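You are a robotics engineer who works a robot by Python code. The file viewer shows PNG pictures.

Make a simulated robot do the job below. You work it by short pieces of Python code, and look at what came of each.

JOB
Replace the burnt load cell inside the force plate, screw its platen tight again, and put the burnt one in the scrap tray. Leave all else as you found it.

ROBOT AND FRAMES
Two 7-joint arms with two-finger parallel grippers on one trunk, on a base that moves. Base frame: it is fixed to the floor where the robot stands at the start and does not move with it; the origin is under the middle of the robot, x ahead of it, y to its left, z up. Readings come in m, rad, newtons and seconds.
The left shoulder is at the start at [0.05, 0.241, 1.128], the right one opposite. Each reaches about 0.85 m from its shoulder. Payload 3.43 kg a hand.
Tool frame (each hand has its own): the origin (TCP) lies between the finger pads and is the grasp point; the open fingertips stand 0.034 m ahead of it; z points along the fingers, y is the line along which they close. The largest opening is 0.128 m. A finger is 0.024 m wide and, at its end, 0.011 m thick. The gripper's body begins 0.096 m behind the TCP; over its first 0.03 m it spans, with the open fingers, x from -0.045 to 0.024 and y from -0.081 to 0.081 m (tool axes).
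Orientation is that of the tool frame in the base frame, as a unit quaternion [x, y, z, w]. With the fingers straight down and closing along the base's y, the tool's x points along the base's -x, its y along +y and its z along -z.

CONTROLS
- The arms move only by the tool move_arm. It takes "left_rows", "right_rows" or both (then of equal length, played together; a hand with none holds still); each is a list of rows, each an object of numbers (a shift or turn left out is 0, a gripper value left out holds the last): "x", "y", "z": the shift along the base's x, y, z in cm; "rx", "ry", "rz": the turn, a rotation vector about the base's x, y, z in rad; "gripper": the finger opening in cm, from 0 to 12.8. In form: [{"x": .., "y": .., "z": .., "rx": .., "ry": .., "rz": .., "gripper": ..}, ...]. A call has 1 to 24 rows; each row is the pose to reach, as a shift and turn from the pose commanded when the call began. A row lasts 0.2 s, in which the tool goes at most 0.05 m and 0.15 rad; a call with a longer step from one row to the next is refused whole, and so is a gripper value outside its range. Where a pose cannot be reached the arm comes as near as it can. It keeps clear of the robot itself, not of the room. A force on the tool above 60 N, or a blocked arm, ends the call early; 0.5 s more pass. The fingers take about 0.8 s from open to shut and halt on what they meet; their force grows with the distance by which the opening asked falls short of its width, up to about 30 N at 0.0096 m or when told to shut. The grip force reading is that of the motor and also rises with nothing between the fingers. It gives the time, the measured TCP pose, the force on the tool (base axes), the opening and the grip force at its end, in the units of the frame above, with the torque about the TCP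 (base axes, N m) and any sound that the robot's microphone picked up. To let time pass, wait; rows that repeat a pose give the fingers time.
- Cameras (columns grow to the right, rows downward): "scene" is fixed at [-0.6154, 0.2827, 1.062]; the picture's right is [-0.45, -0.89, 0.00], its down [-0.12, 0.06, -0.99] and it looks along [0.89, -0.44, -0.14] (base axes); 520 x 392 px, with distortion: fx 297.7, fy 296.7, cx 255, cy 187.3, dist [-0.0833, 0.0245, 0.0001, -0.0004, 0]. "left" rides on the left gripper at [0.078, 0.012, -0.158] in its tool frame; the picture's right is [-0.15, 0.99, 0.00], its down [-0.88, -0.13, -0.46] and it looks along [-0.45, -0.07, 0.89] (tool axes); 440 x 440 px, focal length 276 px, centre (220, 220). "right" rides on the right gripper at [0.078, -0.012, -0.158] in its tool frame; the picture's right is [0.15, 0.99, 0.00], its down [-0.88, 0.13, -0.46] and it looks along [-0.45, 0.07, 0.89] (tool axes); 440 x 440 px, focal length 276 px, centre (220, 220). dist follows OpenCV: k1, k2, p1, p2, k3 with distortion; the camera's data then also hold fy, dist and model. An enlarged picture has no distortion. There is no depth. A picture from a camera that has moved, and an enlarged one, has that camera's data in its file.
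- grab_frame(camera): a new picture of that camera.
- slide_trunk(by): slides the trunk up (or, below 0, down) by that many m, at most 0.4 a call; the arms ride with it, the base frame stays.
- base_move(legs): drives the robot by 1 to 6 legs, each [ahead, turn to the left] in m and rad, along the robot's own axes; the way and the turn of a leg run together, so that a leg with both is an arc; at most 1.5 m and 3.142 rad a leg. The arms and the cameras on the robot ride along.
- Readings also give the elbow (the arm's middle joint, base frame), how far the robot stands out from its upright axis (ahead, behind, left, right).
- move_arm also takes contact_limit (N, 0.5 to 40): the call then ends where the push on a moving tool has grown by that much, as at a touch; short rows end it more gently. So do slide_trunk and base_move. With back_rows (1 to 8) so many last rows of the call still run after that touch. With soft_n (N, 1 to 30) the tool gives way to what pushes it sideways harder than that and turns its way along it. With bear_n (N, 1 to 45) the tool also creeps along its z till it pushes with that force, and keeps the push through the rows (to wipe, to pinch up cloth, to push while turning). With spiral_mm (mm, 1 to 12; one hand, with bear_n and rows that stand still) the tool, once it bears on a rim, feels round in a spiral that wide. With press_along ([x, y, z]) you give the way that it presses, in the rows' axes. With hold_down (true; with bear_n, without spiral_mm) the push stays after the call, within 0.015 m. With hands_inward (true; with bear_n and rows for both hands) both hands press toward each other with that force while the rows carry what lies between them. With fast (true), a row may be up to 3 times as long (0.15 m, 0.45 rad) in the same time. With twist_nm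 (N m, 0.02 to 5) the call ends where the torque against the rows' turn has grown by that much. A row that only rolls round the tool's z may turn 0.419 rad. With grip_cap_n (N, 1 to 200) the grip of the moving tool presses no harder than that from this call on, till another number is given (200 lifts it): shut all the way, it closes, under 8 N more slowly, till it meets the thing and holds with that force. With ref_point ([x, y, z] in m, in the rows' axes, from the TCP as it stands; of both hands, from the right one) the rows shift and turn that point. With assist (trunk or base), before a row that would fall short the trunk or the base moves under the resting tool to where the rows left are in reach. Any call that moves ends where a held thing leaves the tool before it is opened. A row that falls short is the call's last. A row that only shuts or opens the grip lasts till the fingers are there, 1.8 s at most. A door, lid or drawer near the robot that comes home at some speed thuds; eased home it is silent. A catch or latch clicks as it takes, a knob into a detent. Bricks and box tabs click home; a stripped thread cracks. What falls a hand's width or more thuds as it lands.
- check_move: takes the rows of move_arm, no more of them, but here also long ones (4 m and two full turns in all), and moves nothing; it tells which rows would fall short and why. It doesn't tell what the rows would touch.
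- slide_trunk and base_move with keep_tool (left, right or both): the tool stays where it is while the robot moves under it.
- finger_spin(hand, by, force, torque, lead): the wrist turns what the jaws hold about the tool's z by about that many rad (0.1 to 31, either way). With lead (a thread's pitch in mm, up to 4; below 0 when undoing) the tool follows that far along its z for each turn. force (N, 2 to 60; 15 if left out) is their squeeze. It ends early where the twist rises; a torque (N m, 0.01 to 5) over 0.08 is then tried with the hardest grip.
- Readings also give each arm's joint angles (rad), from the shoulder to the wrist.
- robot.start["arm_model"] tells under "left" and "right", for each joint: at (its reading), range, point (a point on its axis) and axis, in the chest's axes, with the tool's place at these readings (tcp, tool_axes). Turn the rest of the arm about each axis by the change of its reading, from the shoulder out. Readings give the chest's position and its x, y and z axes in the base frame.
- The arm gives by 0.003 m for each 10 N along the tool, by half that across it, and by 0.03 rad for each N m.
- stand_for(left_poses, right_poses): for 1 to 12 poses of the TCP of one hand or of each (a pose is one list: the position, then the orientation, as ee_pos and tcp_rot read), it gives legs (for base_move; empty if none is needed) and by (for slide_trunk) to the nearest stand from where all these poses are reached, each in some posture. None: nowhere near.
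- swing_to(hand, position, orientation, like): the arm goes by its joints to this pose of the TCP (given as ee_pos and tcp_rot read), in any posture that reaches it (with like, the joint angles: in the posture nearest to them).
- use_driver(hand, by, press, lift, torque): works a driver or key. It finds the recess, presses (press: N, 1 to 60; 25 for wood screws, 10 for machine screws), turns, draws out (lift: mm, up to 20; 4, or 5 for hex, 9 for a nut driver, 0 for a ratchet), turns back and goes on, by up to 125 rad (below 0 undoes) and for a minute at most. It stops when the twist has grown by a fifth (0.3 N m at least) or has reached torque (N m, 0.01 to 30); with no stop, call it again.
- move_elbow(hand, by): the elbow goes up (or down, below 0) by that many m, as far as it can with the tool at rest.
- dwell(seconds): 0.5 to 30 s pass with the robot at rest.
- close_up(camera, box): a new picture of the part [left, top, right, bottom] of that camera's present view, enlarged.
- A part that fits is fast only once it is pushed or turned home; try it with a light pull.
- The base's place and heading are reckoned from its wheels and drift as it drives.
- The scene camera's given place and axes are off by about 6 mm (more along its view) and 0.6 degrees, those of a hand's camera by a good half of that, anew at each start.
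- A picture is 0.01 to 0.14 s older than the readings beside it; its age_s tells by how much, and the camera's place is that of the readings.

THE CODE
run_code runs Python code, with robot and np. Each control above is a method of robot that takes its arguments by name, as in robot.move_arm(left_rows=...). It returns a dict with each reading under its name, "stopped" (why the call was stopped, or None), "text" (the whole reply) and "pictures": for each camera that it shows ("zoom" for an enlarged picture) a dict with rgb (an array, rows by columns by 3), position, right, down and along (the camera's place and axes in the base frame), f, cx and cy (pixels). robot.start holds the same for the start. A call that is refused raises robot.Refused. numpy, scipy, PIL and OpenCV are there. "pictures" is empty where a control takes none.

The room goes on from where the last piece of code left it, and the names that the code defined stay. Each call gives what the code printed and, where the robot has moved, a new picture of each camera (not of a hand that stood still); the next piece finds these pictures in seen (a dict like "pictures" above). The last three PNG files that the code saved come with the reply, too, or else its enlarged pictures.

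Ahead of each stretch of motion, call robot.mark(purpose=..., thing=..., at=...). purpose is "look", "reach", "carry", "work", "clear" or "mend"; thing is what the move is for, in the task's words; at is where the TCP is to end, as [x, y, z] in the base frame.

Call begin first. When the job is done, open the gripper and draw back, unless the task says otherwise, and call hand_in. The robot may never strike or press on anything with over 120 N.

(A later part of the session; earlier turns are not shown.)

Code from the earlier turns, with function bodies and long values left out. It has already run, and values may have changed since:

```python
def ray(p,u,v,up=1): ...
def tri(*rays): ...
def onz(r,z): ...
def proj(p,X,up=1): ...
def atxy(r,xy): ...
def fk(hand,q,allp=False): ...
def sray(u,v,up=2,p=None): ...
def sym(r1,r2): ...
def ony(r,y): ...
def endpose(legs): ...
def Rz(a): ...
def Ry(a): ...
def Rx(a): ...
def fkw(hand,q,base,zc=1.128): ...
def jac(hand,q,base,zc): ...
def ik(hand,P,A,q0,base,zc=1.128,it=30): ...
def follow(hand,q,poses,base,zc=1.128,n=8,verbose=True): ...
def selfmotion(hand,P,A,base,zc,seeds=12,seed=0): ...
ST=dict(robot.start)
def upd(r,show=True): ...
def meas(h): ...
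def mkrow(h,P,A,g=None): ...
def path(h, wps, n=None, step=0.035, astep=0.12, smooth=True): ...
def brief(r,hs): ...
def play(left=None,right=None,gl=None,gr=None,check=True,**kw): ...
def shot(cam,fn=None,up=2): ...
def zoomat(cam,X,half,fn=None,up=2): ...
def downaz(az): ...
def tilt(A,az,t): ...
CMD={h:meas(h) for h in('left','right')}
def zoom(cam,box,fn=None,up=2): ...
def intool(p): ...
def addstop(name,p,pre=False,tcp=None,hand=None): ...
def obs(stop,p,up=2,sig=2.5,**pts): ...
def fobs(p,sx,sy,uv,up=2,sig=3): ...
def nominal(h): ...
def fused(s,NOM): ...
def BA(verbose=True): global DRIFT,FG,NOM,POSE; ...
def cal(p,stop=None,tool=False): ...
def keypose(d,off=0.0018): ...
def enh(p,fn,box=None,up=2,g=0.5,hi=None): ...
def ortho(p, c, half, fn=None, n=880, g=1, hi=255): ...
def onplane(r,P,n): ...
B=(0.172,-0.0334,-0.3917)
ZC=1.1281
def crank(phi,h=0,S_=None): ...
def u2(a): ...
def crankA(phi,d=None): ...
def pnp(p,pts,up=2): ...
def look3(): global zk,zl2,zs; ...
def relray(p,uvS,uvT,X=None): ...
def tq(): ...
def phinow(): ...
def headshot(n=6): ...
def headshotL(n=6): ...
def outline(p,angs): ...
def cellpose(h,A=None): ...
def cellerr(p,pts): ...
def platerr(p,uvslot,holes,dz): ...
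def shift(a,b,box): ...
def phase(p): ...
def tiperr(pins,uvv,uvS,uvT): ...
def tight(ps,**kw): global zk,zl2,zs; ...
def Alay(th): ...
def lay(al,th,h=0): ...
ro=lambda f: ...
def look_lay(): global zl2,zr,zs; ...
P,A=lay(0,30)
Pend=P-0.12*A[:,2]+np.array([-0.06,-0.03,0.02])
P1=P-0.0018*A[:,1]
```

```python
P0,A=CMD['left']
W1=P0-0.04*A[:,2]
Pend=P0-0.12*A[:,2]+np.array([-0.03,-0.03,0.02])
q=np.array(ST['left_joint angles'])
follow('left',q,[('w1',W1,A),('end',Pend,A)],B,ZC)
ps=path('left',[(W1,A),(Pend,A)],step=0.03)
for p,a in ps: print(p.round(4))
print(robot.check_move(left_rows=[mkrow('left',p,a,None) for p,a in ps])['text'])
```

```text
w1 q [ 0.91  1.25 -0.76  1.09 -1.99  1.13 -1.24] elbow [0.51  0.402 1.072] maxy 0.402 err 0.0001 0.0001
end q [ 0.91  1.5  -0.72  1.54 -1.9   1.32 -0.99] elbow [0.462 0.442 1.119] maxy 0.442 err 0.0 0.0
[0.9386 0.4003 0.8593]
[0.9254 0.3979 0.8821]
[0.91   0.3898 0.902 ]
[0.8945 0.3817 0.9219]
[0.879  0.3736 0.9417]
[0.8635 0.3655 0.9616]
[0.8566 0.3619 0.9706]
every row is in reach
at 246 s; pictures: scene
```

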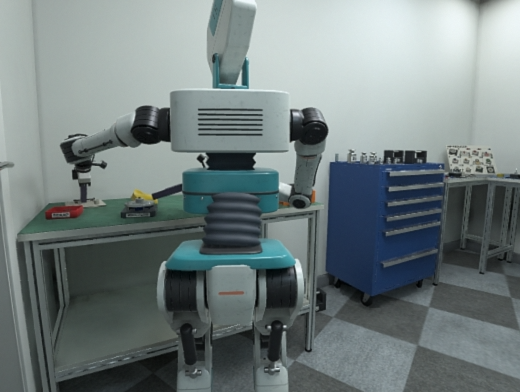

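```python
robot.mark(purpose='clear',thing='hex key',at=[float(x) for x in Pend])
r=play(left=ps,gl=[1.25,1.25,4,7,10,12.8,12.8])
look_lay()
```

```text
t 247.8 stopped: None
  left pos [0.8546 0.3612 0.9693] dcmd mm [-2.  -0.7 -1.3] drot deg [ 0.49 -0.38 -0.26] F [-1.0, 0.2, 0.9] T [0.03, 0.0, 0.0] open 0.128 0.1 
     q [0.892, 1.51, -0.717, 1.557, -1.906, 1.302, -0.984] elbow [0.4581, 0.4425, 1.1232]
  out [0.558, 0.28, 0.677, 0.32] chest [0.171, -0.033, 1.1294] base [0.1704, -0.0333, -0.388]
  >> left joints allow a turn about the tool's z of: [1.92, -4.014]
at 248 s; pictures: scene, left, a.png, b.png, c.png
```

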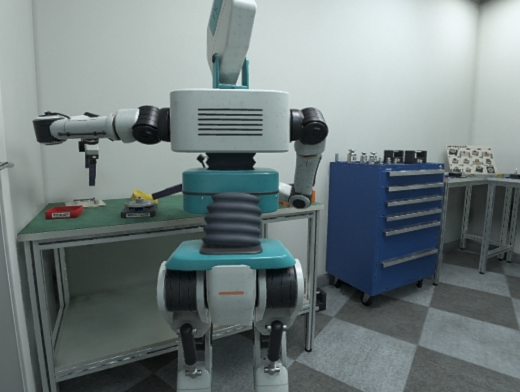

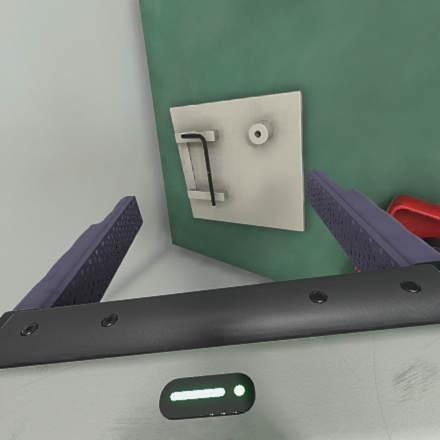

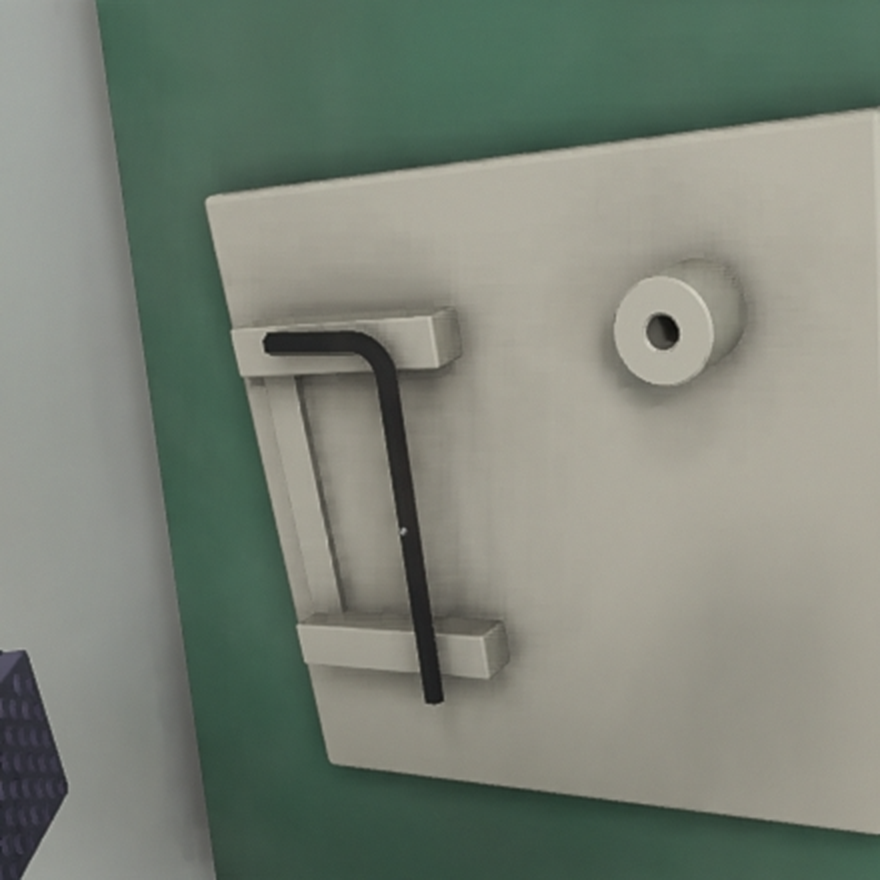

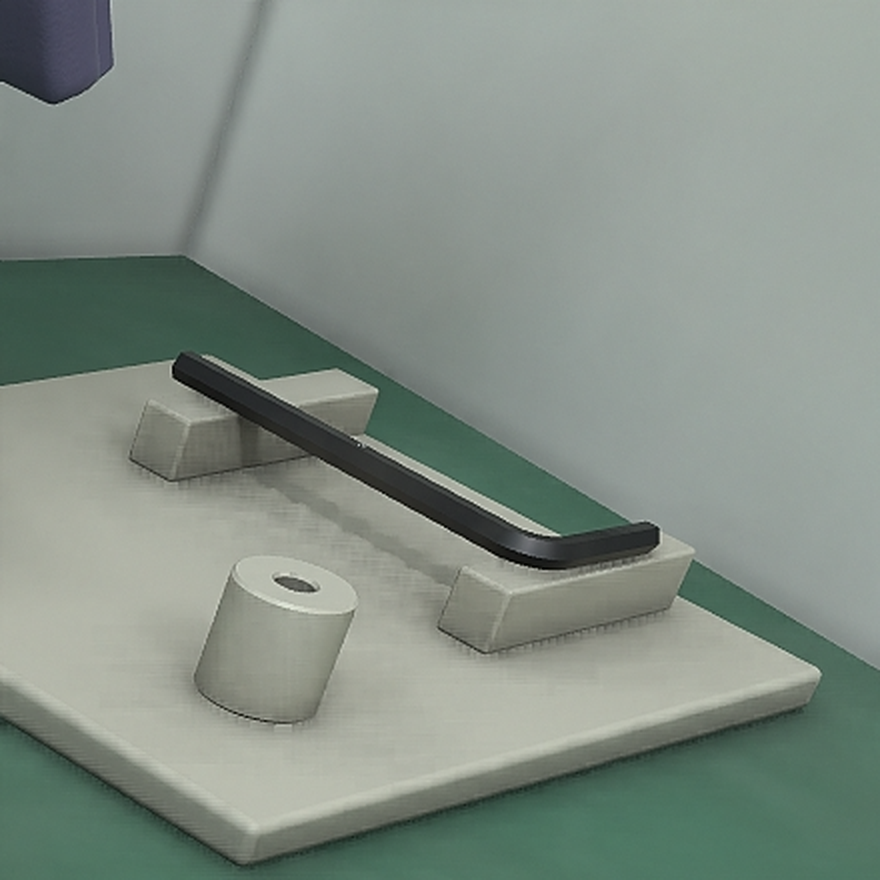

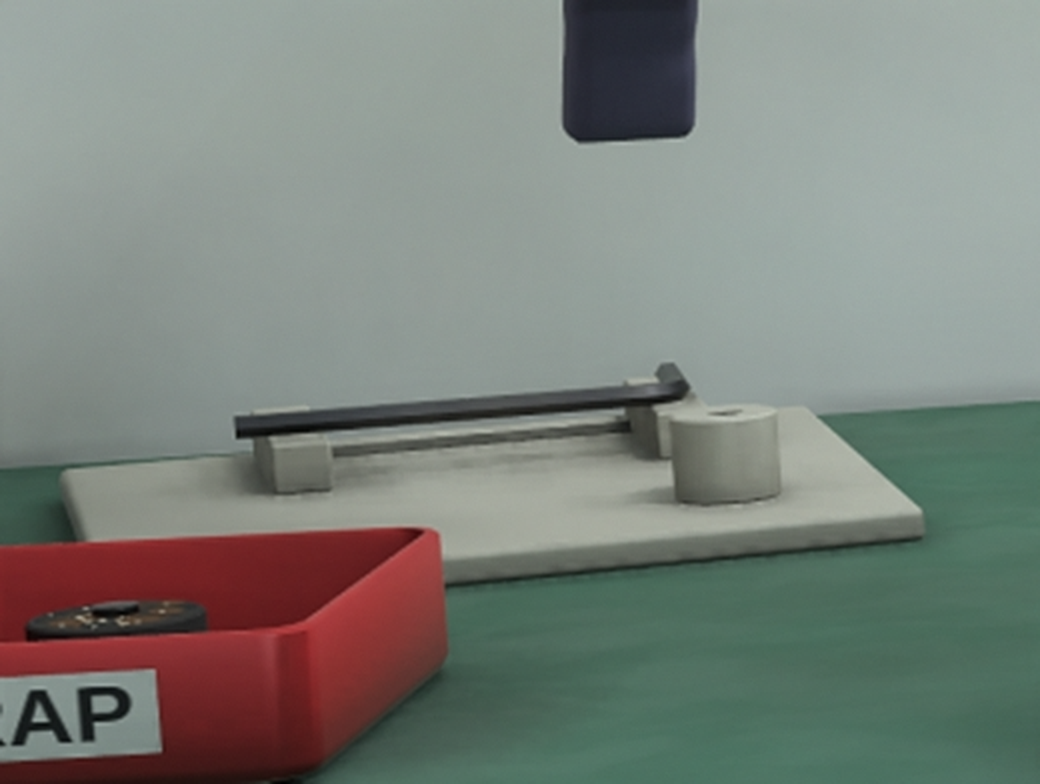

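```python
from PIL import Image
z=robot.close_up(camera='scene',box=[30,150,200,240])['pictures']['zoom']['rgb']
s0=robot.start['pictures']['scene']['rgb']
a=Image.fromarray(np.asarray(z).astype('uint8'))
b=Image.fromarray(np.asarray(s0).astype('uint8')).crop((30,150,200,240)).resize(a.size,Image.LANCZOS)
im=Image.new('RGB',(a.width,a.height*2)); im.paste(a,(0,0)); im.paste(b,(0,a.height)); im.save('a.png')
z=robot.close_up(camera='scene',box=[110,175,180,228])['pictures']['zoom']['rgb']
Image.fromarray(np.asarray(z).astype('uint8')).save('b.png')
g=robot.grab_frame(camera='right')['pictures']['right']['rgb']
Image.fromarray(np.asarray(g).astype('uint8')).resize((880,880),Image.LANCZOS).save('c.png')
print(ST['right_ee_pos'],ST['right_force'],ST['right_opening'])
```

```text
[0.5575, 0.0771, 0.8942] [-0.2, -0.9, 0.7] 0.1281
at 248 s; pictures: a.png, b.png, c.png
```

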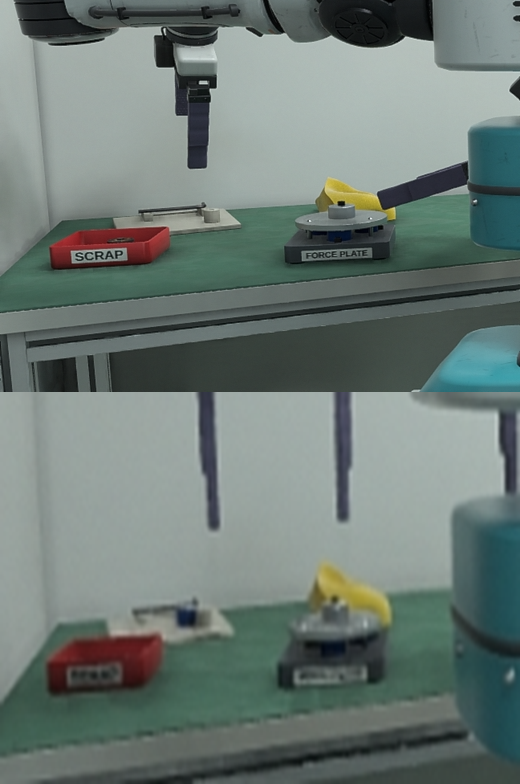

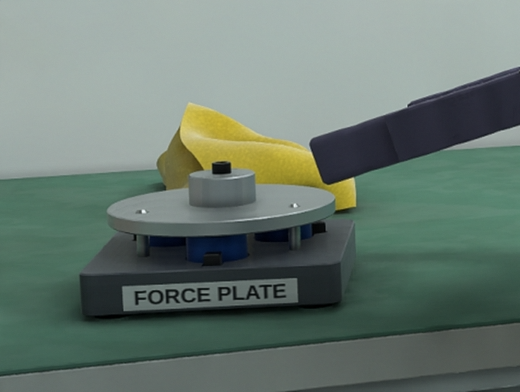

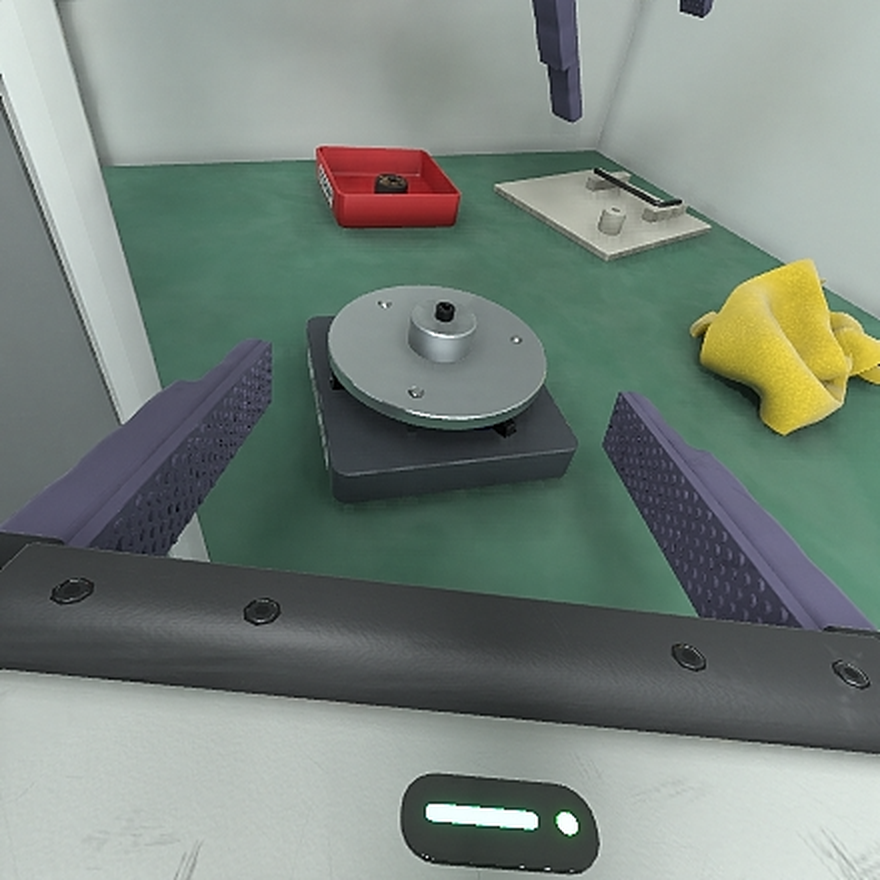

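Request:
hand_in()

```text
Handed in.
```

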